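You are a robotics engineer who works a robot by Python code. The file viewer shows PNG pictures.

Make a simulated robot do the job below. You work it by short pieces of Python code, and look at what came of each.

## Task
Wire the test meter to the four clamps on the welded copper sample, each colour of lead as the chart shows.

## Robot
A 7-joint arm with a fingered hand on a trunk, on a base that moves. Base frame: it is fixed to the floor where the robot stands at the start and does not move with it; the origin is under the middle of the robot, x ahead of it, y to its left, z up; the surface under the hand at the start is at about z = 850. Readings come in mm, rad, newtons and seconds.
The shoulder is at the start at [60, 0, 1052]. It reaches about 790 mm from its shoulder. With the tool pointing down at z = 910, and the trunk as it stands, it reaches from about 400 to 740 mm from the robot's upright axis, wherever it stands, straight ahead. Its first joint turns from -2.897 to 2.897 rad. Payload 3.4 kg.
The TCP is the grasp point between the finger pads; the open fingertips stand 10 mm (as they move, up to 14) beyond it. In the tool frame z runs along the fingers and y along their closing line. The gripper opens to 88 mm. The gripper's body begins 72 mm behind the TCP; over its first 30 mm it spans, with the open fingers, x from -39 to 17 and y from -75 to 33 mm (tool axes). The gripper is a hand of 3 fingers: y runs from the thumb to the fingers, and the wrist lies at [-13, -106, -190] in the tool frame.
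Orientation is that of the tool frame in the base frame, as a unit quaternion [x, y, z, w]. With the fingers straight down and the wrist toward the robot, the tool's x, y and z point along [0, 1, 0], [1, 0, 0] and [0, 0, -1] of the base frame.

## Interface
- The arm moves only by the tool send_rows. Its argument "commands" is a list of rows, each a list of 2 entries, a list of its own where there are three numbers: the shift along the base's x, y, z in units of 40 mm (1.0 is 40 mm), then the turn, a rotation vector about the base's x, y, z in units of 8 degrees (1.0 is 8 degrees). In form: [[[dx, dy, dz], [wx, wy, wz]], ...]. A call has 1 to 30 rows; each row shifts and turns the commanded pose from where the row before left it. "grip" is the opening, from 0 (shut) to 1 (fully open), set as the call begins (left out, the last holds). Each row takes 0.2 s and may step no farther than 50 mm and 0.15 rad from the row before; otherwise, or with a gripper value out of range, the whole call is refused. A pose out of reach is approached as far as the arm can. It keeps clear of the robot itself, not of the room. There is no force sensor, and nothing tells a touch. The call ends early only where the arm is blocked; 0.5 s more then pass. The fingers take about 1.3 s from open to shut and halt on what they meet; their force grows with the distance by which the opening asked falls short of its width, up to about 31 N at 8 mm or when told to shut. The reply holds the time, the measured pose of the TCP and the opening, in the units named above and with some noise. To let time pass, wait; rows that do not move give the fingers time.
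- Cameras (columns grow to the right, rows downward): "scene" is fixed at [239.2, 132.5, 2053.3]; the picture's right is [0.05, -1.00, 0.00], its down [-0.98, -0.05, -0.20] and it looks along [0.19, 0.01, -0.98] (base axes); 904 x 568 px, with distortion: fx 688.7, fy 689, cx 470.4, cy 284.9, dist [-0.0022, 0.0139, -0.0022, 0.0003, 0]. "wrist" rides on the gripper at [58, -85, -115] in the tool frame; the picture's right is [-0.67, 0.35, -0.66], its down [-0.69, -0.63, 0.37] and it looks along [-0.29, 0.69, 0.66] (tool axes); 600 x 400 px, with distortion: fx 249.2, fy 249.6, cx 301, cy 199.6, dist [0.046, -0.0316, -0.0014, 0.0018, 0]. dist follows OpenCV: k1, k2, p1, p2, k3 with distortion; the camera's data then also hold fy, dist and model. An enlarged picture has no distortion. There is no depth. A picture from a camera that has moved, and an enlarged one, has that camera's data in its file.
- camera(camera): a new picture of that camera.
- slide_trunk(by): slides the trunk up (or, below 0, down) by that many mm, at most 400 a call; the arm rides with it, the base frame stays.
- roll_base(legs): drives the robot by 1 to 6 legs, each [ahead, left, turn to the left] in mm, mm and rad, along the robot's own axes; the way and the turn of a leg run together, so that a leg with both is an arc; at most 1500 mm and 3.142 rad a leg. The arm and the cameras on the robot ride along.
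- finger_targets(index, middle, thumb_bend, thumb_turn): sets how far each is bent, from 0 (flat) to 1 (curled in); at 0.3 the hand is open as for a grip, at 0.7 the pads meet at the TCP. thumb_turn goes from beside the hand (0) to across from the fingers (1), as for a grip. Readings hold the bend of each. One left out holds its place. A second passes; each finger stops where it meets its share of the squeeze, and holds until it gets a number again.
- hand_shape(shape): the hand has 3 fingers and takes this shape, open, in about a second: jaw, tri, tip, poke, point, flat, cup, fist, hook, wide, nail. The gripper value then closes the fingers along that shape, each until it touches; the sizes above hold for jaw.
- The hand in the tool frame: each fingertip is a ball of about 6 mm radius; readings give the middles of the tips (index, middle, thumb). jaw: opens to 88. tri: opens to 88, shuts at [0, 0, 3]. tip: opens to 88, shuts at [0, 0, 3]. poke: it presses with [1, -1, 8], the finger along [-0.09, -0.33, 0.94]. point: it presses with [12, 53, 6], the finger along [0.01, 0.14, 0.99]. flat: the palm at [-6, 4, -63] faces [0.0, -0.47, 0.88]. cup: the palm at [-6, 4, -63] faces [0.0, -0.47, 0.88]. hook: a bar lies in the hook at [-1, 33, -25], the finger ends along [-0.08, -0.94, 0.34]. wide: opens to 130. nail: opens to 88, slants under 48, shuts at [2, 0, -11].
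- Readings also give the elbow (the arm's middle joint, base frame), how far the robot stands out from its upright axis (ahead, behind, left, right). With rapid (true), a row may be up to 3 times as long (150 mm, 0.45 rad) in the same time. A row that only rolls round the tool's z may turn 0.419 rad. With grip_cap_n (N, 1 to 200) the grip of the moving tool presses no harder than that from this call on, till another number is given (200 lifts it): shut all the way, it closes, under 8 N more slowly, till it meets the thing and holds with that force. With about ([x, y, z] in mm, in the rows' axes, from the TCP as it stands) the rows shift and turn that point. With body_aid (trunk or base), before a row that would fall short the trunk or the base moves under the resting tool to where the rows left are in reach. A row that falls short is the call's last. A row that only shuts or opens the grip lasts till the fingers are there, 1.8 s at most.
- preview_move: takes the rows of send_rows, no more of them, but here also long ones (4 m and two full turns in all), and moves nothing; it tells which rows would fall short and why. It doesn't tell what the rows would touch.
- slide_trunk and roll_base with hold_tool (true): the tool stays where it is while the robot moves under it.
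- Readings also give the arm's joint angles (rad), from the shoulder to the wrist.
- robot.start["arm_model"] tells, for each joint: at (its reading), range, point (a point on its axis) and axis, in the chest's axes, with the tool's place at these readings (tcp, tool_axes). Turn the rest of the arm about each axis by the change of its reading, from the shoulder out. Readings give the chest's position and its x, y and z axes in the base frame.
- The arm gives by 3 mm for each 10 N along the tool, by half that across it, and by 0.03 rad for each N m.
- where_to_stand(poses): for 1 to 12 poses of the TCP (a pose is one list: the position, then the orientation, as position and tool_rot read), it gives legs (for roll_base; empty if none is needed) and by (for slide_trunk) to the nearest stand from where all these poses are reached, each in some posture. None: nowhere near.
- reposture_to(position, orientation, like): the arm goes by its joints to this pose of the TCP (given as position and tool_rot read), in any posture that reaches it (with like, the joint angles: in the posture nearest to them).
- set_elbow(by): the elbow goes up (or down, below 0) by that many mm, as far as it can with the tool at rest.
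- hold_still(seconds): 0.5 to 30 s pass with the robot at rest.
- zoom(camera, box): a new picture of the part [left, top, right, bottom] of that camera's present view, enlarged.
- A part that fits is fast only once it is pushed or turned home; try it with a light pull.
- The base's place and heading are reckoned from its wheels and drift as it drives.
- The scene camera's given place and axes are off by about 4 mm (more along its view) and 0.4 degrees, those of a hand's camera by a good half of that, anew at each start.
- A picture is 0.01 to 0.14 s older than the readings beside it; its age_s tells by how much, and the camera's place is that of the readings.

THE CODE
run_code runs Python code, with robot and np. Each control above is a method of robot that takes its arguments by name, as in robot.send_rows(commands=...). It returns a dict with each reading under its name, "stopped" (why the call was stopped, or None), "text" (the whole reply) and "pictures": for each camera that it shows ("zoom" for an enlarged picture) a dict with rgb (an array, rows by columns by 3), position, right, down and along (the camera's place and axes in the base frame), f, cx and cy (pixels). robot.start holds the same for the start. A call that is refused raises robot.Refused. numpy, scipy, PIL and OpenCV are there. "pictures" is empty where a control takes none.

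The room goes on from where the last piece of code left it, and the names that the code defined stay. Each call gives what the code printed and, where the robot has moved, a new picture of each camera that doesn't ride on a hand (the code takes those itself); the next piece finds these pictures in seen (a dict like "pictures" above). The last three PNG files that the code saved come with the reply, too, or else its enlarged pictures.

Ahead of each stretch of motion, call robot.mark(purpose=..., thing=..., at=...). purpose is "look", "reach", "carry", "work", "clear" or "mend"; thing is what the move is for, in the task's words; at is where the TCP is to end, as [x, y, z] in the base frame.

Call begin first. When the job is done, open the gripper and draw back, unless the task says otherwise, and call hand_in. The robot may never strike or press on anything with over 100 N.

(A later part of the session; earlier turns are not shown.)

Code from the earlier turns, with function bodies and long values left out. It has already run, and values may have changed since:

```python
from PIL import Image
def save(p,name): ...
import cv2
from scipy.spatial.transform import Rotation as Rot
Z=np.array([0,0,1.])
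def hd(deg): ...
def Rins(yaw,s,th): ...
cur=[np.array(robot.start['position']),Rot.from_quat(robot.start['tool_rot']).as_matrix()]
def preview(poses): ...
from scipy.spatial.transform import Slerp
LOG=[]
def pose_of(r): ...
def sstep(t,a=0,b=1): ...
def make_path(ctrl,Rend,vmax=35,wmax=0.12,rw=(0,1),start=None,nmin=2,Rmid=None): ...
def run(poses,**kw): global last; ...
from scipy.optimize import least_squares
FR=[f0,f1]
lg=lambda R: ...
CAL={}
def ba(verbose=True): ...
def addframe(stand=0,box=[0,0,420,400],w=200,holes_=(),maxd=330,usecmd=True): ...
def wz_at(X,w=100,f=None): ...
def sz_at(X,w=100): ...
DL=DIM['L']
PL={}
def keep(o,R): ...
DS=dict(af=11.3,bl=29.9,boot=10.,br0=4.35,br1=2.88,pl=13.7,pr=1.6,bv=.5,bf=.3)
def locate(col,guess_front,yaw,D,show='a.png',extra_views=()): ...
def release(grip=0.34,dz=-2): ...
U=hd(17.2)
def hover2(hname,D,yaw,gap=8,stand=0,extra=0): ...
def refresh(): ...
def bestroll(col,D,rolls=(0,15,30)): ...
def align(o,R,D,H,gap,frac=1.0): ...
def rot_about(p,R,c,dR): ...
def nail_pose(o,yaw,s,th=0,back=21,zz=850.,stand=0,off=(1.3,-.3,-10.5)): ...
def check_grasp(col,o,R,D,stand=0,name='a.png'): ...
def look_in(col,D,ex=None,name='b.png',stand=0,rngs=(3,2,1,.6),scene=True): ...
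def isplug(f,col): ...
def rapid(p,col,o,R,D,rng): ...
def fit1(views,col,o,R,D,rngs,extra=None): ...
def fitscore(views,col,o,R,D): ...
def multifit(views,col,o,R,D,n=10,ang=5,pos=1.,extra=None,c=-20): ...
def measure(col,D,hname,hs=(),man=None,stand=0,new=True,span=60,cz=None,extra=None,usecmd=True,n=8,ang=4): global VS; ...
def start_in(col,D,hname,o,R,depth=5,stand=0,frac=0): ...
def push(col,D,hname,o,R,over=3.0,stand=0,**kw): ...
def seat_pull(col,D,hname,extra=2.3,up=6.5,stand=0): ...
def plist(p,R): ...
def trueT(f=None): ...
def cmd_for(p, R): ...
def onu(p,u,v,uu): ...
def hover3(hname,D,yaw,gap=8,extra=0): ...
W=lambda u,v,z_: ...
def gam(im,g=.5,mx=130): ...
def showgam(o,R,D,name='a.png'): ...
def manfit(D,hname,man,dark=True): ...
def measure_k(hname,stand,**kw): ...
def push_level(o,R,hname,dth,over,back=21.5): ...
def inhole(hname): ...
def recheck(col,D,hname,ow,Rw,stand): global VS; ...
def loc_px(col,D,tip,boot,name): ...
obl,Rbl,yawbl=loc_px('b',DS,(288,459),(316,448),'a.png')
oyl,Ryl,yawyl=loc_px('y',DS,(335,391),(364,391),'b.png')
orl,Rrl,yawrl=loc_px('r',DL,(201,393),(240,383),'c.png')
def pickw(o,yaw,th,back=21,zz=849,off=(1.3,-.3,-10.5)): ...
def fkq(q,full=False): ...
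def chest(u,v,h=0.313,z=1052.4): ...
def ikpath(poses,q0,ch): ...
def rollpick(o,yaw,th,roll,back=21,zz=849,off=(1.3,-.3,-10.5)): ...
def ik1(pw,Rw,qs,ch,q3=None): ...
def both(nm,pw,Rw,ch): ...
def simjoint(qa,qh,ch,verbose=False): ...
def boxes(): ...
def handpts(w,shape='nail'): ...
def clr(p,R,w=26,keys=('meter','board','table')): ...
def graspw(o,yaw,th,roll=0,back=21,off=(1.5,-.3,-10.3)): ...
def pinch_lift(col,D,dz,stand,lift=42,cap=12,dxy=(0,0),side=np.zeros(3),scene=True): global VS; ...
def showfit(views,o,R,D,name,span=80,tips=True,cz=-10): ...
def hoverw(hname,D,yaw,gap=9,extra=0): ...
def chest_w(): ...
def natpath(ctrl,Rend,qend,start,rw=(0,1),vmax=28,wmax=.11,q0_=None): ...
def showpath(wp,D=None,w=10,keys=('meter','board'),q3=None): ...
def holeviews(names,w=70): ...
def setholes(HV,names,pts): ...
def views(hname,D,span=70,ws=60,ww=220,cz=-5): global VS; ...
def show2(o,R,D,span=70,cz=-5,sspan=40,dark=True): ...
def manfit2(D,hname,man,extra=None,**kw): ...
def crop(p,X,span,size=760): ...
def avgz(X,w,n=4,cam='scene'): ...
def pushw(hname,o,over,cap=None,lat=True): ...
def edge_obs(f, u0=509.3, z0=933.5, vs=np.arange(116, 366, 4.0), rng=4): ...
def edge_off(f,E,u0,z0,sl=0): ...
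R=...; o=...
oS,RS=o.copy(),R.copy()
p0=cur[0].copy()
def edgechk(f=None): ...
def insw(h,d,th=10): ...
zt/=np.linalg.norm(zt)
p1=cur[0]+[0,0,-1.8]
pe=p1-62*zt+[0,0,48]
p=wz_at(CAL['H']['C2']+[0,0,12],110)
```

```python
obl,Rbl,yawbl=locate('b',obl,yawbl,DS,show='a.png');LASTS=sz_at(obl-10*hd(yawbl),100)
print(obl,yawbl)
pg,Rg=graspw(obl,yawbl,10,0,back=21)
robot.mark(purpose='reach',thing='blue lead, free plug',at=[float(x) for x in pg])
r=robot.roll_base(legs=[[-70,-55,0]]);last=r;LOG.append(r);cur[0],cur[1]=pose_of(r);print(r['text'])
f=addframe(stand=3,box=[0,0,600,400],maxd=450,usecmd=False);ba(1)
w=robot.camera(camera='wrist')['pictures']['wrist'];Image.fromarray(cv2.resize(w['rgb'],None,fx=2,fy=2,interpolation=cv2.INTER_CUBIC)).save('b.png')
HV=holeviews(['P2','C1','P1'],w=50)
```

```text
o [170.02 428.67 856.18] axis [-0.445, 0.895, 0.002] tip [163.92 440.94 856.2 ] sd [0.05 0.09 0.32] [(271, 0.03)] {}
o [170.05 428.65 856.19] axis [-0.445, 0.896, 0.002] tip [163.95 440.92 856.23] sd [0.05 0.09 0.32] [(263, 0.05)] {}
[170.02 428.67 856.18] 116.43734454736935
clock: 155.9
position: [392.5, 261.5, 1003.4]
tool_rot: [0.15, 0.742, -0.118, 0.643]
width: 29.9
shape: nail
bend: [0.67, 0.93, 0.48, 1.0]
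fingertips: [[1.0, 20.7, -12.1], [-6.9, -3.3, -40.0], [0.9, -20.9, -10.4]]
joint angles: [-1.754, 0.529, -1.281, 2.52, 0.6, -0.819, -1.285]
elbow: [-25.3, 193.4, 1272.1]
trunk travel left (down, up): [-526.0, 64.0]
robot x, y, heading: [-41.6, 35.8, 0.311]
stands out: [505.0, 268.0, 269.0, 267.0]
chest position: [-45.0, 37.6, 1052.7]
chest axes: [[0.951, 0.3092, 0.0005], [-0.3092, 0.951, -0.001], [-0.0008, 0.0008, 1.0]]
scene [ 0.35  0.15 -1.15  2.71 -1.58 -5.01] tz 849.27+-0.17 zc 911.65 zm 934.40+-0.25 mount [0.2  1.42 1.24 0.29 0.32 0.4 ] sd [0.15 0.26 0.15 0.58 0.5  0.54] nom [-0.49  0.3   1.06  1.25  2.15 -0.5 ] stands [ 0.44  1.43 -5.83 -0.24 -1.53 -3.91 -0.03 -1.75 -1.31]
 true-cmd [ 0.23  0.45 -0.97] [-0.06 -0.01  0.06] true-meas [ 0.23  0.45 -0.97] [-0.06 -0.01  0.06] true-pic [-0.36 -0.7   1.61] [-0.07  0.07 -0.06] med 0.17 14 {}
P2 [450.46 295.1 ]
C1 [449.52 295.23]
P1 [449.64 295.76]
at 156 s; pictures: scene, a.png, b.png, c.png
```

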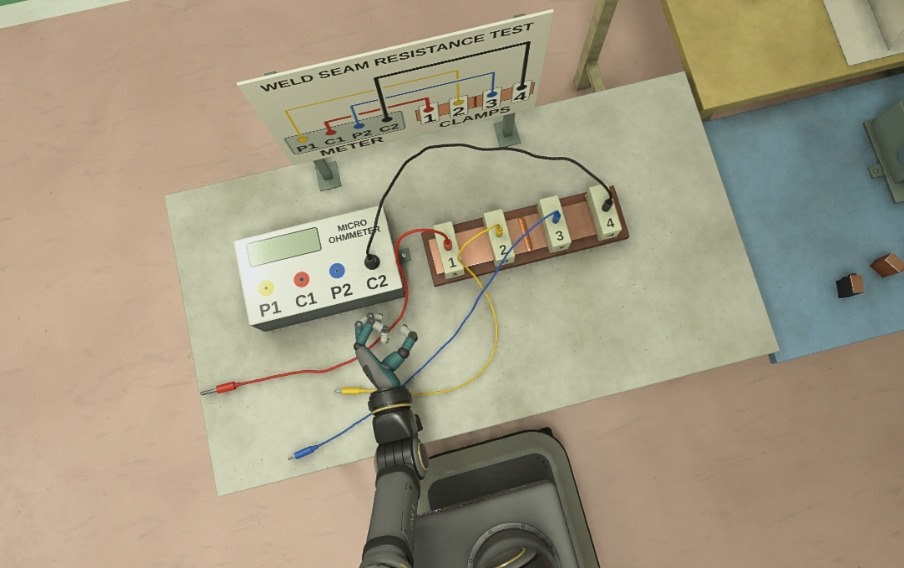

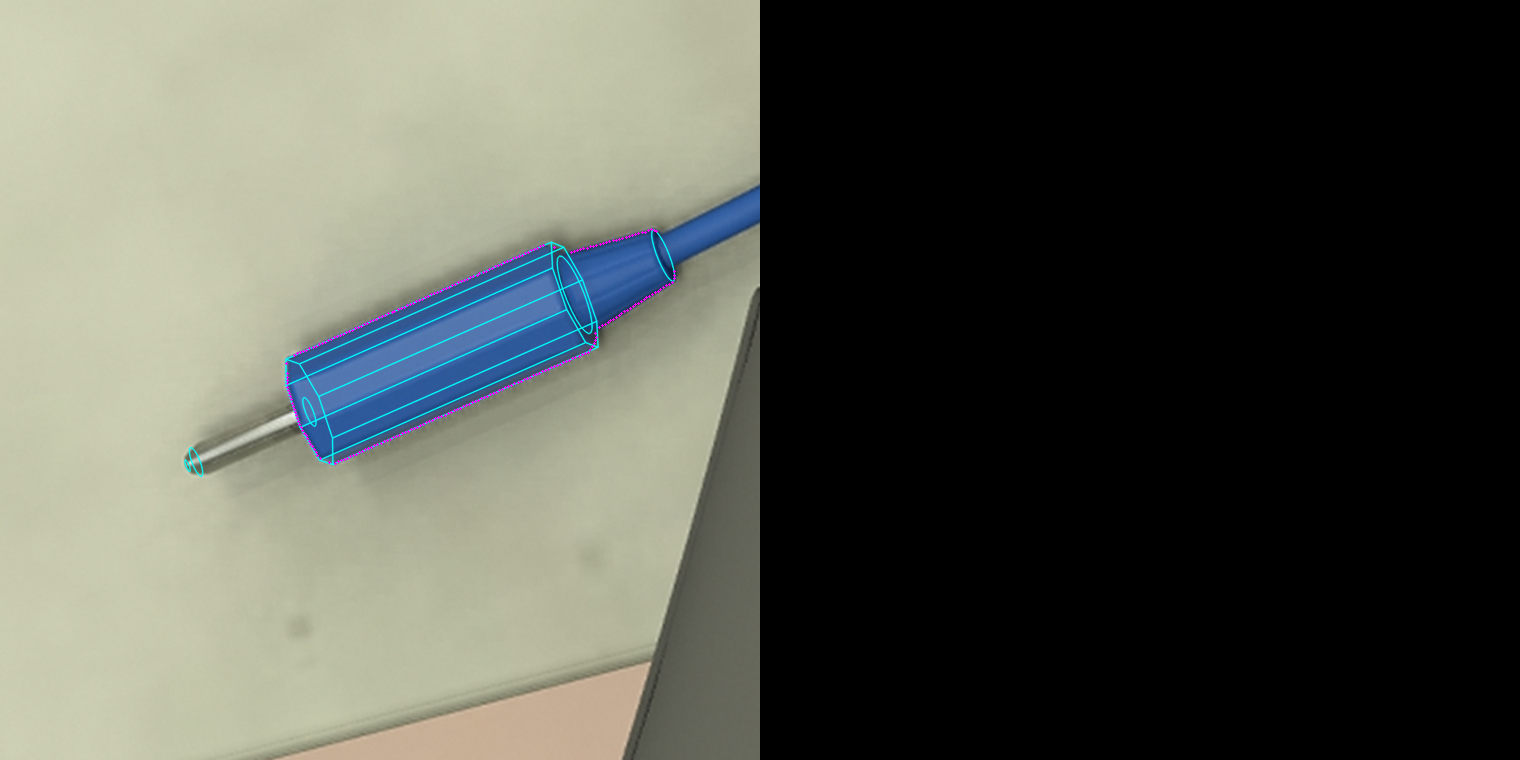

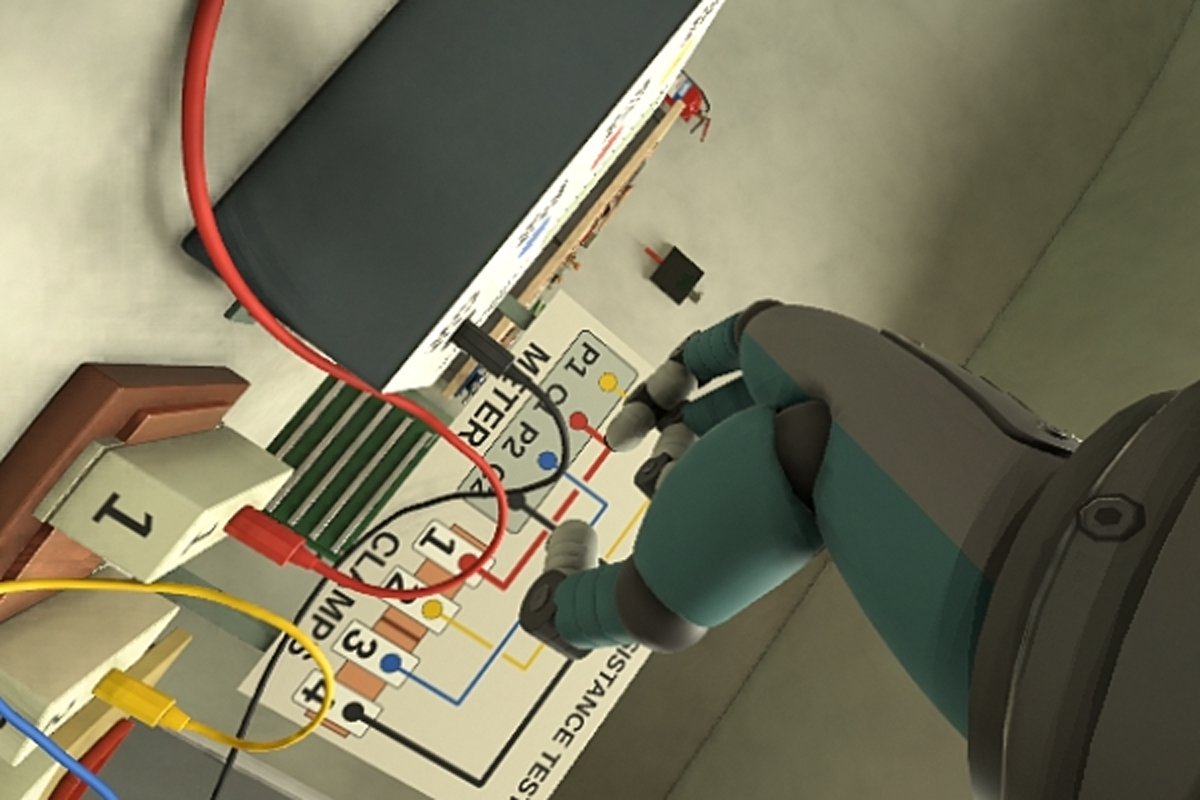

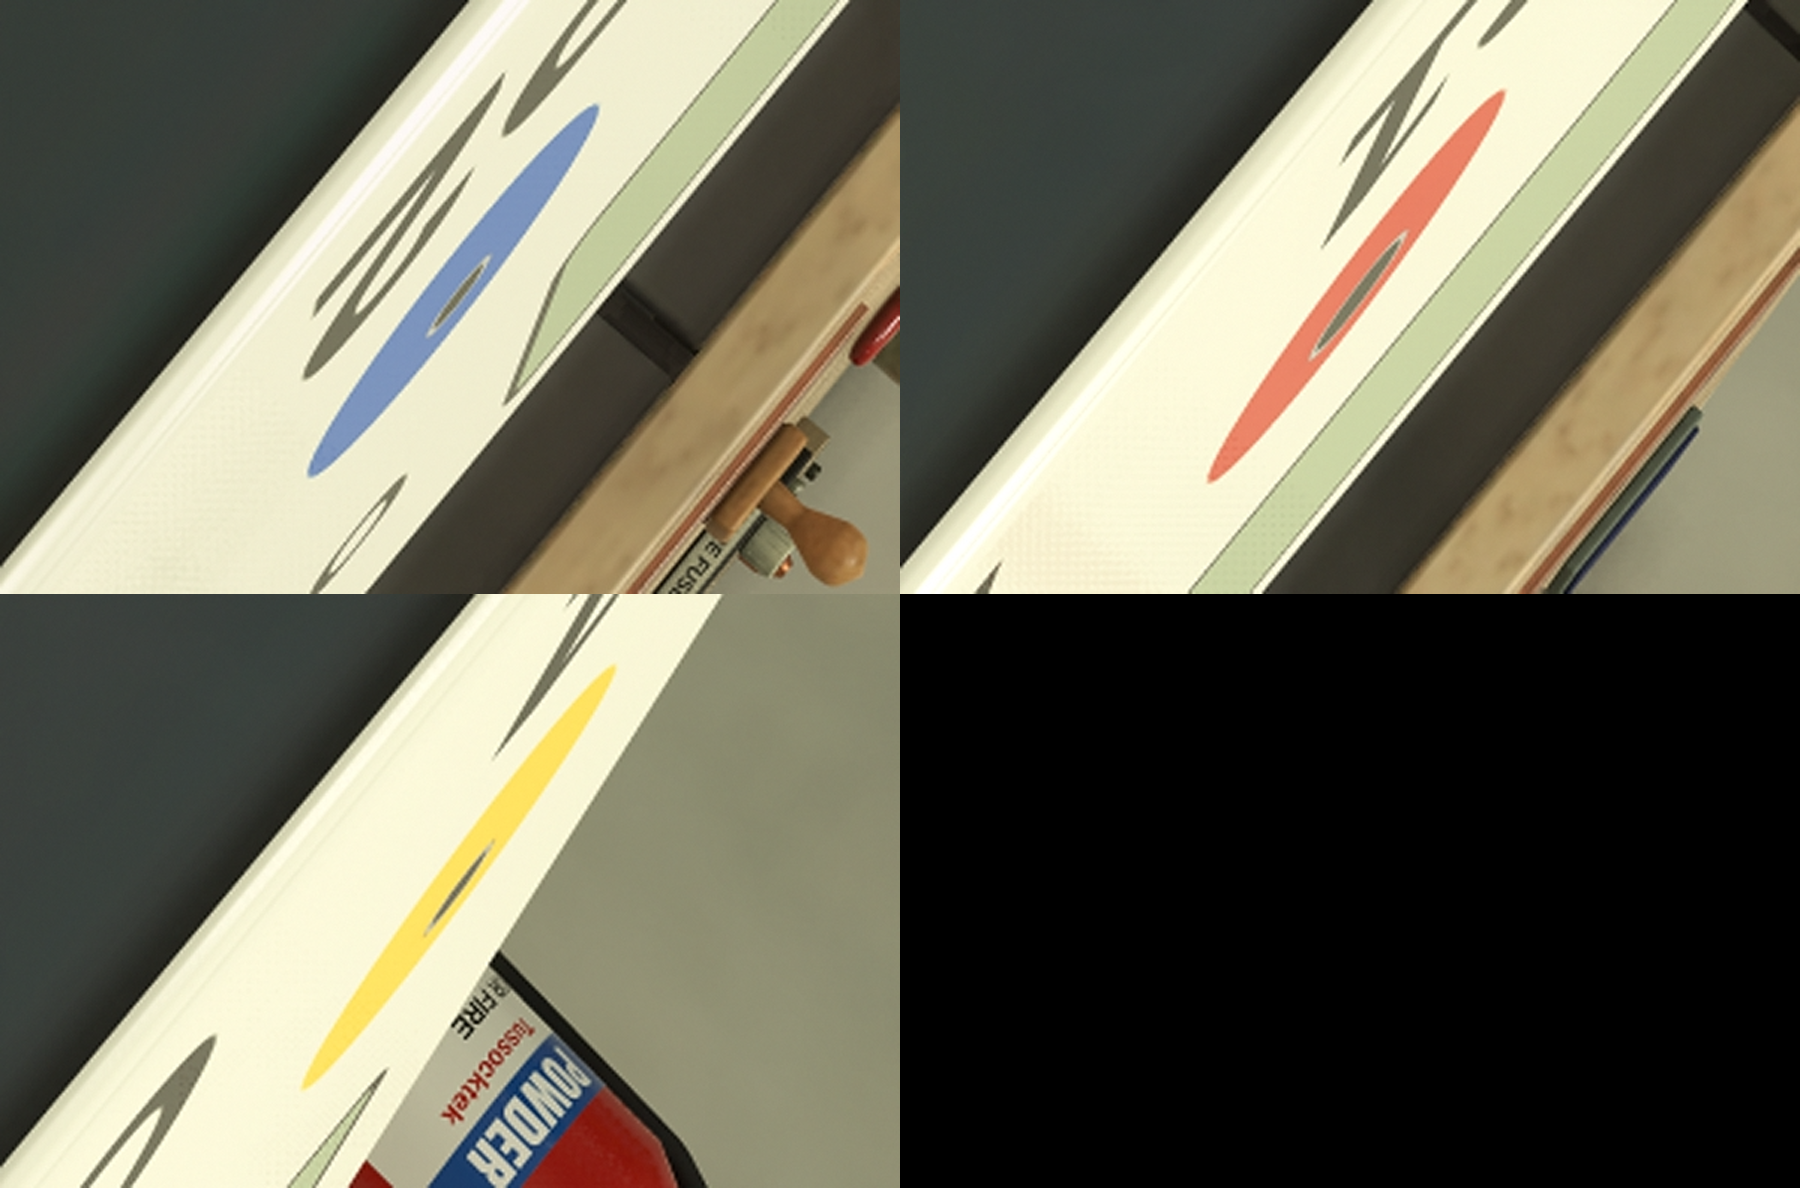

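```python
setholes(HV,['P2','C1','P1'],[(460,297),(459,295),(459.5,295)])
pw0,Rw0=trueT()
pg,Rg=graspw(obl,yawbl,10,0,back=21,off=(1.8,-.5,-10.5))
wp=natpath([pw0+W(-60,110,-10),pg+W(8,-10,110),pg+[0,0,40],pg+[0,0,4]],Rg,[-1.72,0.43,-0.8,2.36,0.94,-0.12,0],(pw0,Rw0),rw=(0,.85),vmax=34,wmax=.125)
showpath(wp,None,28,keys=('meter','table'))
path=[cmd_for(p_,R_) for p_,R_ in wp];r=preview(path)
```

```text
scene [ 0.34  0.17 -1.15  2.7  -1.6  -5.02] tz 849.28+-0.17 zc 911.66 zm 934.53+-0.21 mount [0.21 1.42 1.24 0.29 0.31 0.41] sd [0.14 0.26 0.15 0.58 0.5  0.53] nom [-0.49  0.3   1.06  1.25  2.15 -0.5 ] stands [ 0.44  1.44 -5.84 -0.22 -1.55 -3.88  0.53 -1.88 -1.08]
 true-cmd [ 0.23  0.45 -1.33] [-0.06 -0.06  0.06] true-meas [ 0.23  0.45 -1.33] [-0.06 -0.06  0.06] true-pic [-0.36 -0.7   1.25] [-0.07  0.03 -0.06] med 0.16 14 {'P2': array([-0.05, -0.05]), 'C1': array([0.  , 0.02]), 'P1': array([0.02, 0.01])}
qend [-1.7   0.41 -0.8   2.36  0.99 -0.12 -0.08] 0.0
[448.0, 141.0, 1001.0] tip z 1001 ax [-0.0, 0.0, -1.0] meter 75 table 94 [-1.8, 0.5, -1.3, 2.5, 0.7, -0.8, -1.4] 0
[440.0, 155.0, 1000.0] tip z 1000 ax [-0.1, 0.1, -1.0] meter 82 table 98 [-1.8, 0.4, -1.2, 2.5, 0.8, -0.8, -1.4] 0
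[433.0, 166.0, 998.0] tip z 998 ax [-0.1, 0.2, -1.0] meter 87 table 104 [-1.8, 0.2, -1.2, 2.5, 0.8, -0.8, -1.5] 0
[427.0, 175.0, 996.0] tip z 996 ax [-0.1, 0.3, -0.9] meter 92 table 112 [-1.7, 0.1, -1.1, 2.5, 0.9, -0.8, -1.5] 0
[422.0, 183.0, 995.0] tip z 995 ax [-0.2, 0.4, -0.9] meter 96 table 120 [-1.7, 0.0, -1.0, 2.5, 0.9, -0.8, -1.5] 0
[417.0, 190.0, 993.0] tip z 993 ax [-0.2, 0.5, -0.8] meter 100 table 128 [-1.6, -0.0, -1.0, 2.5, 0.9, -0.8, -1.4] 0
[412.0, 197.0, 992.0] tip z 992 ax [-0.2, 0.6, -0.7] meter 104 table 132 [-1.6, -0.1, -0.9, 2.5, 0.9, -0.8, -1.4] 0
[407.0, 204.0, 990.0] tip z 990 ax [-0.3, 0.7, -0.7] meter 108 table 130 [-1.5, -0.1, -0.9, 2.5, 0.9, -0.7, -1.3] 0
[401.0, 211.0, 988.0] tip z 988 ax [-0.3, 0.8, -0.6] meter 111 table 127 [-1.5, -0.2, -0.9, 2.5, 0.9, -0.7, -1.2] 1
[396.0, 219.0, 986.0] tip z 986 ax [-0.3, 0.8, -0.5] meter 114 table 125 [-1.7, -0.3, -1.0, 2.5, 0.8, -0.7, -1.1] 4
[389.0, 228.0, 983.0] tip z 983 ax [-0.3, 0.9, -0.3] meter 118 table 122 [-1.8, -0.4, -1.2, 2.5, 0.8, -0.7, -1.1] 8
[379.0, 240.0, 978.0] tip z 978 ax [-0.4, 0.9, -0.2] meter 123 table 118 [-1.9, -0.5, -1.3, 2.5, 0.8, -0.7, -1.1] 10
[362.0, 261.0, 969.0] tip z 969 ax [-0.4, 0.9, -0.1] meter 131 table 110 [-2.0, -0.6, -1.3, 2.5, 0.9, -0.7, -1.1] 9
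[345.0, 281.0, 956.0] tip z 956 ax [-0.4, 0.9, -0.1] meter 138 table 100 [-2.1, -0.6, -1.4, 2.5, 1.0, -0.7, -1.1] 5
[329.0, 300.0, 942.0] tip z 942 ax [-0.4, 0.9, 0.0] meter 142 table 88 [-2.2, -0.6, -1.4, 2.5, 1.0, -0.7, -1.0] 0
[316.0, 315.0, 925.0] tip z 925 ax [-0.3, 0.9, 0.1] meter 146 table 75 [-2.4, -0.6, -1.5, 2.5, 1.1, -0.7, -0.9] 0
[305.0, 325.0, 907.0] tip z 907 ax [-0.3, 1.0, 0.1] meter 151 table 61 [-2.6, -0.6, -1.6, 2.4, 1.3, -0.8, -1.0] 0
[297.0, 335.0, 883.0] tip z 883 ax [-0.2, 1.0, 0.0] meter 158 table 39 [-2.8, -0.7, -1.7, 2.4, 1.3, -1.0, -1.0] 0
[293.0, 338.0, 861.0] tip z 861 ax [-0.2, 1.0, 0.1] meter 160 table 16 [-2.8, -0.9, -1.8, 2.4, 1.2, -1.0, -1.0] 0
[293.0, 339.0, 850.0] tip z 850 ax [-0.2, 1.0, 0.1] meter 161 table 4 [-2.8, -1.0, -1.8, 2.4, 1.1, -1.1, -0.9] 0
would fall short: row 11, 18 (row 11: joint 4 at its end (1 is at the shoulder); short by 6.0 mm and 0.07 rad; another posture of the arm reaches the last pose; with body_aid the robot looks for a place from which the rows are in reach)
fingertips at the last pose, as now bent (base frame): [[199.0, 420.0, 861.0], [183.0, 398.0, 889.0], [161.0, 402.0, 861.0]]
at 156 s; pictures: scene
```

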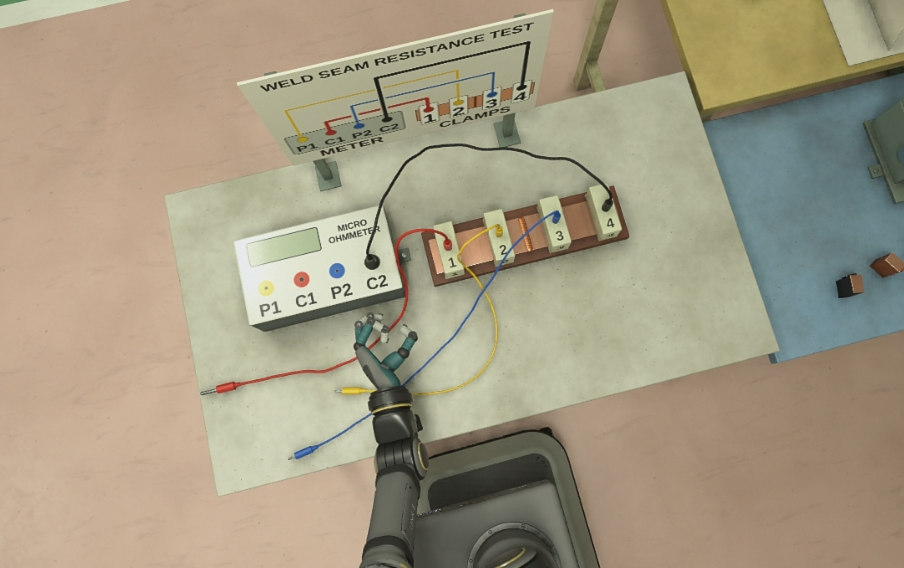

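```python
def resample(Ps,Rs,vmax=34,wmax=.125):
    Ps=np.array(Ps);RR=Rot.from_matrix(Rs);ts=np.linspace(0,1,len(Ps))
    dp=np.linalg.norm(np.diff(Ps,axis=0),axis=1)/vmax;dw=(RR[1:]*RR[:-1].inv()).magnitude()/wmax
    c=np.r_[0,np.cumsum(np.maximum(np.sqrt(dp**2+.3*dw**2),dw)+1e-9)];L=c[-1];n=int(np.ceil(L+2));w=np.ones(n);w[0]=w[-1]=.35;w[1]=w[-2]=.75
    S_=Slerp(ts,RR);res=[]
    for si in np.cumsum(w)/w.sum()*L:
        t=min(1,np.interp(si,c,ts));res.append((np.array([np.interp(t,ts,Ps[:,k]) for k in range(3)]),S_([t]).as_matrix()[0]))
    res[-1]=(Ps[-1],Rs[-1]);return res
def jointpath(start,pe,Re,qend,up0=0,up1=70,lead=np.zeros(3),vmax=34,wmax=.125,t0=.0,t1=.85,q0_=None):
    # joint-like swing from start(+up0+lead) to pe(+up1), blended with a straight start and a straight descent
    ch=chest_w();qa=np.array(last['joint angles'] if q0_ is None else q0_)
    pa=start[0]+lead+[0,0,up0];pb=pe+[0,0,up1]
    qa,e0=ik1(pa,start[1],qa,ch,q3=qa[2]);qb,e1=ik1(pb,Re,qend,ch,q3=qend[2]);print(np.round(qa,2),np.round(qb,2),round(e0,1),round(e1,1))
    Ps=[];Rs=[]
    for t in np.linspace(0,1,121):
        f=sstep(np.clip((t-t0)/(t1-t0),0,1));p_,R_=fkq(qa*(1-f)+qb*f);p_=ch[0]+ch[1]@p_;R_=ch[1]@R_
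        a=1-sstep(min(1,t/.45));b=sstep(np.clip((t-.55)/.45,0,1))
        Ps.append(p_-(pa-start[0])*a-(pb-pe)*b);Rs.append(R_)
    Ps[-1]=pe;Rs[-1]=Re
    return resample(Ps,Rs,vmax,wmax)
wp=jointpath((pw0,Rw0),pg+[0,0,4],Rg,[-1.75,0.43,-0.9,2.36,0.94,-0.12,0],up1=60)
showpath(wp,None,28,keys=('meter','table'))
path=[cmd_for(p_,R_) for p_,R_ in wp];r=preview(path)
```

```text
[-1.76  0.54 -1.28  2.52  0.61 -0.82 -1.27] [-1.81  0.14 -0.9   2.35 -1.08  0.26  1.85] 0.0 0.0
[452.0, 138.0, 997.0] tip z 997 ax [-0.1, 0.0, -1.0] meter 70 table 90 [-1.7, 0.5, -1.2, 2.5, 0.6, -0.8, -1.3] 0
[450.0, 152.0, 986.0] tip z 986 ax [-0.1, 0.1, -1.0] meter 66 table 87 [-1.7, 0.4, -1.2, 2.5, 0.6, -0.8, -1.3] 0
[446.0, 171.0, 972.0] tip z 972 ax [-0.2, 0.2, -1.0] meter 62 table 83 [-1.6, 0.3, -1.1, 2.5, 0.5, -0.8, -1.2] 0
[440.0, 190.0, 958.0] tip z 958 ax [-0.2, 0.3, -0.9] meter 62 table 81 [-1.5, 0.3, -1.0, 2.5, 0.5, -0.8, -1.1] 0
[431.0, 208.0, 945.0] tip z 945 ax [-0.3, 0.4, -0.9] meter 66 table 80 [-1.5, 0.3, -0.9, 2.5, 0.4, -0.7, -1.0] 0
[421.0, 226.0, 933.0] tip z 933 ax [-0.4, 0.4, -0.8] meter 74 table 77 [-1.4, 0.2, -0.8, 2.5, 0.4, -0.7, -0.9] 0
[408.0, 242.0, 921.0] tip z 921 ax [-0.5, 0.5, -0.7] meter 84 table 67 [-1.3, 0.2, -0.7, 2.5, 0.4, -0.6, -0.8] 0
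[394.0, 258.0, 911.0] tip z 911 ax [-0.5, 0.5, -0.7] meter 96 table 57 [-1.3, 0.2, -0.7, 2.5, 0.3, -0.5, -0.7] 0
[379.0, 273.0, 902.0] tip z 902 ax [-0.6, 0.6, -0.6] meter 107 table 49 [-1.3, 0.2, -0.6, 2.5, 0.3, -0.5, -0.6] 0
[362.0, 286.0, 894.0] tip z 894 ax [-0.6, 0.6, -0.5] meter 120 table 42 [-1.2, 0.2, -0.6, 2.5, 0.3, -0.4, -0.5] 0
[345.0, 297.0, 887.0] tip z 887 ax [-0.6, 0.7, -0.4] meter 134 table 38 [-1.2, 0.2, -0.5, 2.4, 0.3, -0.3, -0.4] 0
[328.0, 306.0, 883.0] tip z 883 ax [-0.6, 0.7, -0.3] meter 146 table 35 [-1.2, 0.2, -0.5, 2.4, 0.3, -0.2, -0.3] 0
[312.0, 314.0, 881.0] tip z 881 ax [-0.6, 0.8, -0.2] meter 156 table 35 [-1.3, 0.2, -0.5, 2.4, 0.5, -0.1, -0.3] 0
[300.0, 320.0, 881.0] tip z 881 ax [-0.6, 0.8, -0.1] meter 164 table 36 [-1.6, 0.2, -0.8, 2.4, 0.7, -0.1, -0.4] 0
[291.0, 325.0, 883.0] tip z 883 ax [-0.5, 0.9, -0.1] meter 168 table 37 [-1.9, 0.3, -1.1, 2.4, 0.7, 0.0, -0.2] 0
[288.0, 330.0, 883.0] tip z 883 ax [-0.4, 0.9, -0.0] meter 168 table 37 [-2.0, 0.4, -1.2, 2.4, 0.8, 0.1, -0.1] 0
[290.0, 335.0, 878.0] tip z 878 ax [-0.3, 1.0, 0.0] meter 164 table 33 [-2.0, 0.4, -1.2, 2.4, 0.9, 0.1, 0.0] 0
[293.0, 339.0, 861.0] tip z 861 ax [-0.2, 1.0, 0.1] meter 161 table 16 [-1.9, 0.4, -1.0, 2.4, 0.9, -0.0, 0.1] 0
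[293.0, 339.0, 850.0] tip z 850 ax [-0.2, 1.0, 0.1] meter 161 table 4 [-1.8, 0.4, -0.9, 2.4, 0.8, -0.1, 0.1] 0
every row is in reach
fingertips at the last pose, as now bent (base frame): [[198.0, 420.0, 862.0], [183.0, 398.0, 889.0], [161.0, 402.0, 862.0]]
at 156 s; pictures: scene
```

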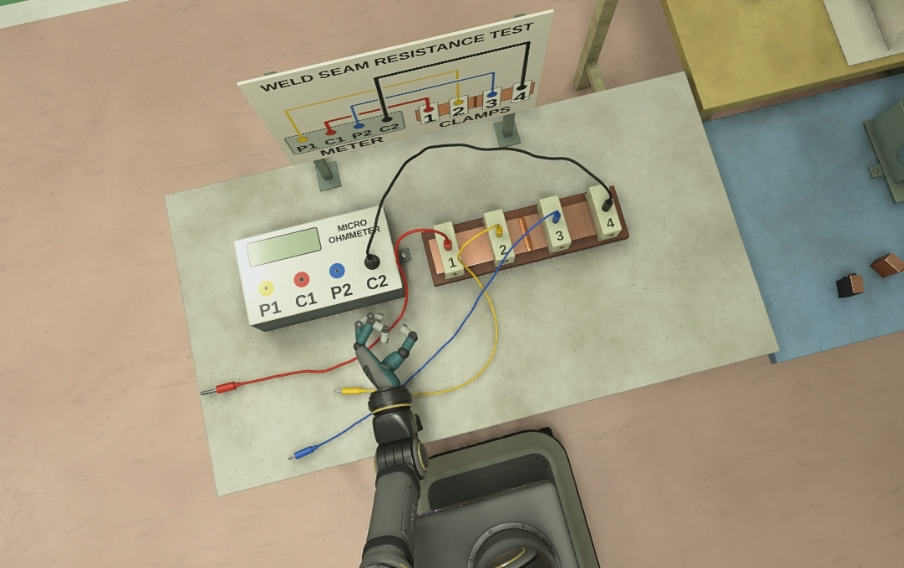

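```python
def jointpath(start,pe,Re,qend,up0=0,up1=50,lead=np.zeros(3),vmax=34,wmax=.125,t0=0.,t1=.85,q3e=None,mid=np.zeros(3)):
    ch=chest_w();qa=np.array(last['joint angles'])
    qa,e0=ik1(start[0],start[1],qa,ch,q3=qa[2]);qb,e1=ik1(pe,Re,qend,ch,q3=qend[2]);print(np.round(qa,2),np.round(qb,2),round(e0,1),round(e1,1))
    Ps=[];Rs=[];q=qa.copy()
    for t in np.linspace(0,1,81):
        f=sstep(np.clip((t-t0)/(t1-t0),0,1));qq=qa*(1-f)+qb*f;p_=ch[0]+ch[1]@fkq(qq)[0]
        P=p_+(Z*up0+lead)*(t*(1-t)**3/.1055)+Z*up1*(t**3*(1-t)/.1055)+mid*16*t*t*(1-t)**2;pt=ch[1].T@(P-ch[0])
        def mk(x): y=qq.copy();y[[0,1,3]]=x;return y
        s=least_squares(lambda x:np.r_[fkq(mk(x))[0]-pt,(x-qq[[0,1,3]])*.3],qq[[0,1,3]]);Ps.append(P);Rs.append(ch[1]@fkq(mk(s.x))[1])
    Ps[-1]=pe;Rs[-1]=Re
    return resample(Ps,Rs,vmax,wmax)
wp=jointpath((pw0,Rw0),pg+[0,0,4],Rg,[-1.75,0.43,-0.9,2.36,0.94,-0.12,0],up1=45)
showpath(wp,None,28,keys=('meter','table'))
path=[cmd_for(p_,R_) for p_,R_ in wp];r=preview(path)
```

```text
[-1.76  0.54 -1.28  2.52  0.61 -0.82 -1.27] [-1.8   0.45 -0.9   2.36  0.66 -0.08  0.29] 0.0 0.0
[452.0, 135.0, 998.0] tip z 998 ax [-0.0, -0.0, -1.0] meter 69 table 89 [-1.7, 0.5, -1.2, 2.5, 0.6, -0.8, -1.3] 0
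[452.0, 136.0, 997.0] tip z 997 ax [-0.1, 0.1, -1.0] meter 72 table 92 [-1.7, 0.4, -1.2, 2.5, 0.6, -0.8, -1.3] 0
[449.0, 145.0, 988.0] tip z 988 ax [-0.1, 0.2, -1.0] meter 68 table 91 [-1.6, 0.3, -1.1, 2.5, 0.6, -0.8, -1.3] 0
[446.0, 156.0, 977.0] tip z 977 ax [-0.1, 0.3, -0.9] meter 65 table 90 [-1.6, 0.3, -1.0, 2.5, 0.6, -0.8, -1.2] 0
[441.0, 167.0, 966.0] tip z 966 ax [-0.2, 0.4, -0.9] meter 63 table 90 [-1.5, 0.2, -1.0, 2.5, 0.7, -0.8, -1.2] 0
[436.0, 179.0, 956.0] tip z 956 ax [-0.2, 0.5, -0.8] meter 62 table 90 [-1.4, 0.2, -0.9, 2.5, 0.7, -0.7, -1.1] 0
[429.0, 192.0, 947.0] tip z 947 ax [-0.3, 0.6, -0.8] meter 64 table 89 [-1.4, 0.2, -0.8, 2.5, 0.7, -0.7, -1.0] 0
[421.0, 204.0, 939.0] tip z 939 ax [-0.3, 0.7, -0.7] meter 68 table 80 [-1.4, 0.2, -0.8, 2.5, 0.7, -0.7, -0.9] 0
[413.0, 217.0, 931.0] tip z 931 ax [-0.3, 0.7, -0.6] meter 72 table 73 [-1.3, 0.2, -0.7, 2.5, 0.7, -0.6, -0.8] 0
[404.0, 231.0, 924.0] tip z 924 ax [-0.3, 0.8, -0.5] meter 76 table 67 [-1.3, 0.2, -0.7, 2.5, 0.7, -0.6, -0.8] 0
[393.0, 244.0, 918.0] tip z 918 ax [-0.3, 0.9, -0.4] meter 82 table 62 [-1.3, 0.2, -0.6, 2.5, 0.8, -0.5, -0.7] 0
[382.0, 257.0, 913.0] tip z 913 ax [-0.3, 0.9, -0.3] meter 89 table 58 [-1.3, 0.2, -0.6, 2.5, 0.8, -0.5, -0.6] 0
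[370.0, 271.0, 909.0] tip z 909 ax [-0.3, 0.9, -0.2] meter 97 table 55 [-1.3, 0.1, -0.6, 2.5, 0.8, -0.4, -0.5] 0
[357.0, 284.0, 905.0] tip z 905 ax [-0.3, 1.0, -0.1] meter 106 table 54 [-1.2, 0.1, -0.5, 2.5, 0.8, -0.4, -0.4] 0
[344.0, 297.0, 902.0] tip z 902 ax [-0.3, 1.0, 0.0] meter 116 table 53 [-1.2, 0.1, -0.5, 2.5, 0.8, -0.3, -0.3] 0
[329.0, 310.0, 900.0] tip z 900 ax [-0.2, 1.0, 0.1] meter 127 table 53 [-1.2, 0.1, -0.5, 2.4, 0.9, -0.2, -0.2] 0
[313.0, 323.0, 899.0] tip z 899 ax [-0.2, 1.0, 0.2] meter 140 table 54 [-1.3, 0.1, -0.5, 2.4, 0.9, -0.2, -0.1] 0
[295.0, 338.0, 893.0] tip z 893 ax [-0.1, 1.0, 0.3] meter 156 table 46 [-1.3, 0.1, -0.5, 2.4, 1.0, -0.1, -0.2] 0
[293.0, 339.0, 871.0] tip z 871 ax [-0.1, 1.0, 0.2] meter 159 table 25 [-1.4, 0.2, -0.5, 2.4, 1.2, -0.2, -0.3] 0
[293.0, 339.0, 856.0] tip z 856 ax [-0.2, 1.0, 0.1] meter 160 table 11 [-1.4, 0.3, -0.5, 2.4, 1.2, -0.2, -0.3] 0
[293.0, 339.0, 850.0] tip z 850 ax [-0.2, 1.0, 0.1] meter 161 table 4 [-1.4, 0.3, -0.5, 2.4, 1.2, -0.2, -0.4] 0
every row is in reach
fingertips at the last pose, as now bent (base frame): [[199.0, 420.0, 862.0], [183.0, 398.0, 889.0], [161.0, 401.0, 862.0]]
at 156 s; pictures: scene
```

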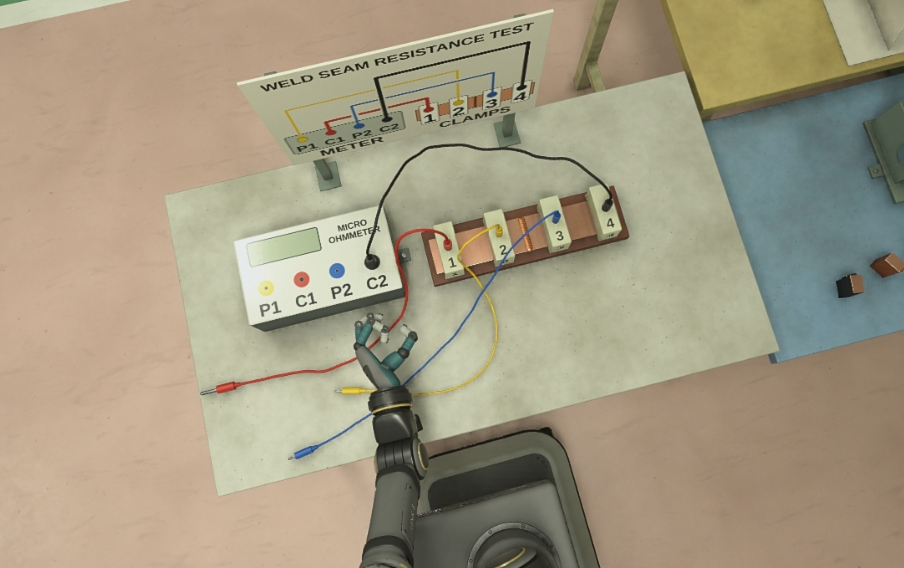

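```python
run(path,grip=0.27)
o,R=check_grasp('b',obl,Rbl,DS,3)
pT,RT=trueT();print(pT,pg,np.degrees(lg(RT@Rg.T)))
```

```text
t 160.6 pos [179.1 411.6 850. ] err [ 0.5  -0.16 -0.85] roterr(deg) [ 0.31 -0.16  0.15] w 24.1 stopped None
  tips [[2.3, 18.0, -11.6], [-7.6, -3.3, -39.9], [1.7, -18.3, -12.2]] q [-1.662, 0.384, -0.759, 2.367, 1.037, -0.134, -0.141]
scene [ 0.32  0.24 -1.16  2.64 -1.58 -5.04] tz 849.26+-0.16 zc 911.64 zm 934.52+-0.21 mount [0.22 1.38 1.22 0.26 0.29 0.43] sd [0.14 0.26 0.15 0.57 0.5  0.53] nom [-0.48  0.31  1.09  1.27  2.15 -0.5 ] stands [ 0.44  1.43 -5.82 -0.23 -1.53 -3.9  -0.1  -0.97 -2.67]
 true-cmd [ 0.15  0.78 -0.1 ] [ 0.26 -0.15  0.08] true-meas [-0.35  0.94  0.76] [-0.05  0.01 -0.07] true-pic [ 0.05 -0.87  2.18] [ 0.03 -0.02 -0.04] med 0.06 132 {}
o [169.93 428.8  855.65] axis [-0.446, 0.895, 0.003] tip [163.83 441.07 855.69] sd [0.04 0.03 0.13] [(272, 0.03), (206, 0.07)] {}
tip: back 20.0 side 18.9 above table 13.4
tip: back 34.7 side -2.4 above table 39.4
tip: back 20.7 side -17.4 above table 13.7
plug above table 6.39072343312273 in tool [20.78 -0.91 -1.22] [ 0.98 -0.    0.18]
[179.75 411.09 850.76] [179.8  410.13 845.52] [ 0.32 -0.1  -0.07]
at 161 s; pictures: scene, a.png
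```

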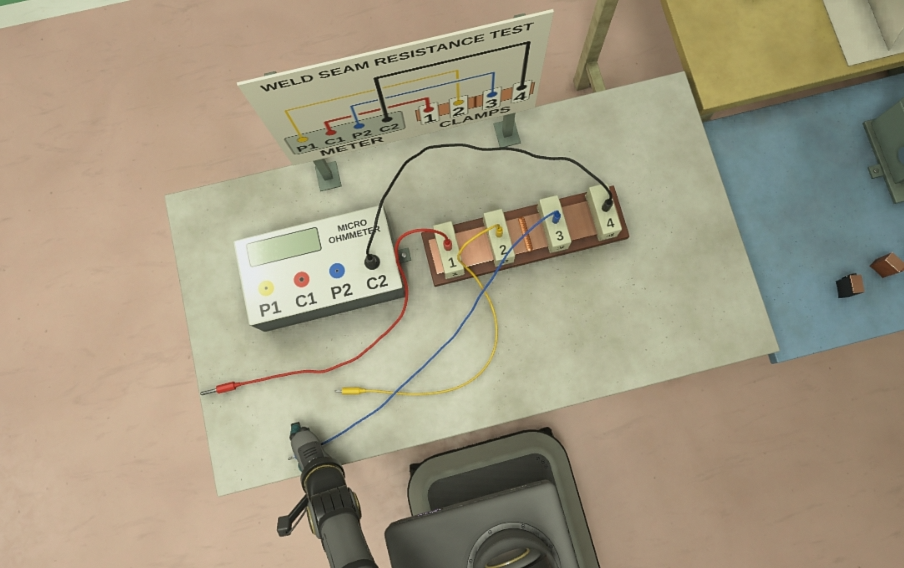

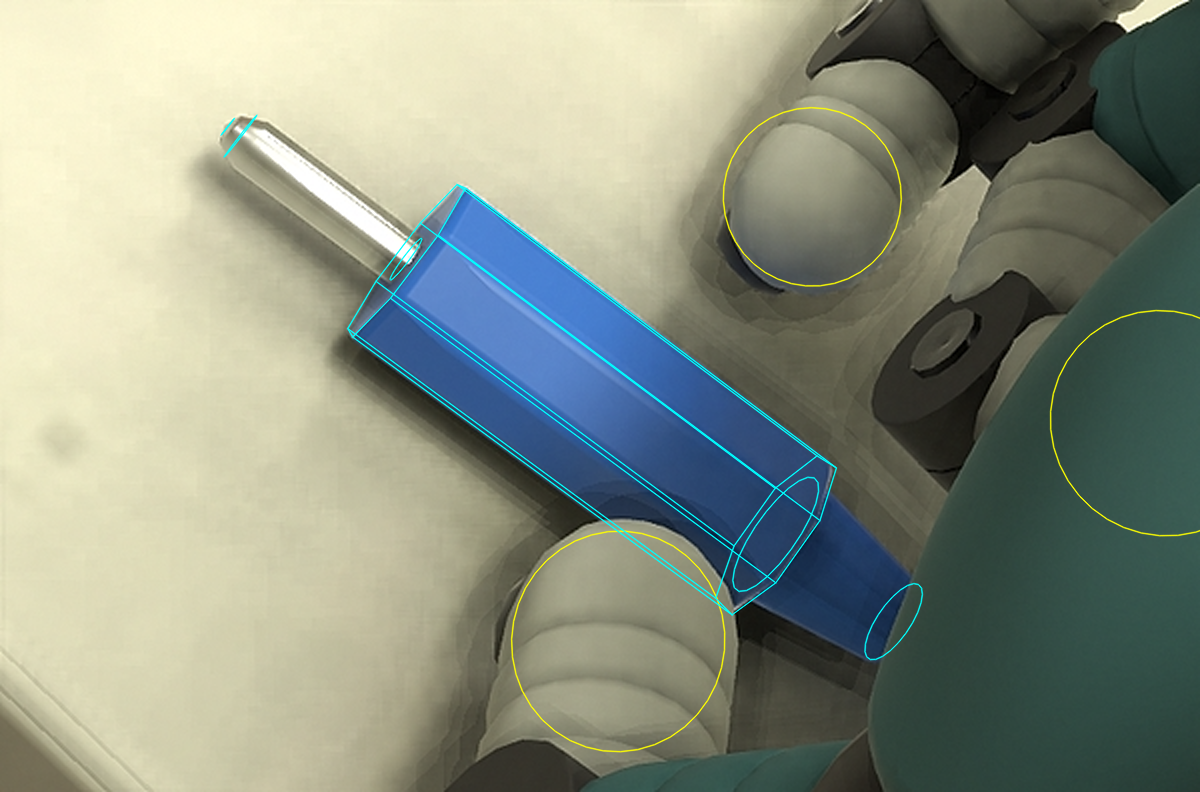

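```python
robot.mark(purpose='carry',thing='blue lead, free plug, to socket P2',at=[float(x) for x in CAL['H']['P2']+[0,0,45]])
o,R=pinch_lift('b',DS,-5.9,3,lift=42,cap=12,side=np.zeros(3))
```

```text
t 162.3 pos [179.5 411.4 845.3] err [ 0.9  -0.36  0.35] roterr(deg) [ 0.31 -0.16  0.15] w 7.7 stopped None
  tips [[3.1, 8.1, -10.7], [-8.2, -2.9, -45.9], [2.0, -13.3, -12.3]] q [-1.587, 0.389, -0.682, 2.367, 0.979, -0.162, -0.089]
t 164.8 pos [179.5 412.  887.1] err [0.9  0.24 0.15] roterr(deg) [ 0.14 -0.21  0.21] w 6.4 stopped None
  tips [[2.9, 8.0, -11.0], [-8.1, -1.4, -48.8], [1.7, -11.6, -11.9]] q [-2.114, 0.454, -1.257, 2.367, 0.805, 0.073, 0.14]
scene [ 0.28  0.2  -1.2   2.68 -1.63 -5.05] tz 849.27+-0.16 zc 911.65 zm 934.52+-0.21 mount [0.21 1.39 1.24 0.25 0.34 0.45] sd [0.14 0.26 0.15 0.56 0.49 0.53] nom [-0.48  0.3   1.1   1.28  2.19 -0.48] stands [ 0.44  1.44 -5.83 -0.22 -1.55 -3.89 -0.29 -0.8  -3.09]
 true-cmd [ 0.47  0.24 -0.72] [ 0.26 -0.13  0.11] true-meas [-0.44  0.   -0.87] [ 0.12  0.08 -0.1 ] true-pic [0.37 0.27 0.86] [-0.01  0.04 -0.02] med 0.05 210 {}
scores [196, 196, 195, 195, 195, 176] tip spread [0.0, 0.0, 0.0, 0.0, 0.3]
o [168.58 428.09 897.39] axis [-0.496, 0.868, 0.008] tip [161.78 439.98 897.5 ] sd [0.12 0.08 0.21] [(42, 0.04), (173, 0.05)] {}
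in tool [22.37 -2.48 -7.3 ] [0.984, -0.059, 0.169] above table 48.11737740518606
   tip along -20.4 off [ 0.6   9.28 -0.25]   tip along -20.6 off [ -0.42 -10.33  -1.11]
at 165 s; pictures: scene, b.png
```

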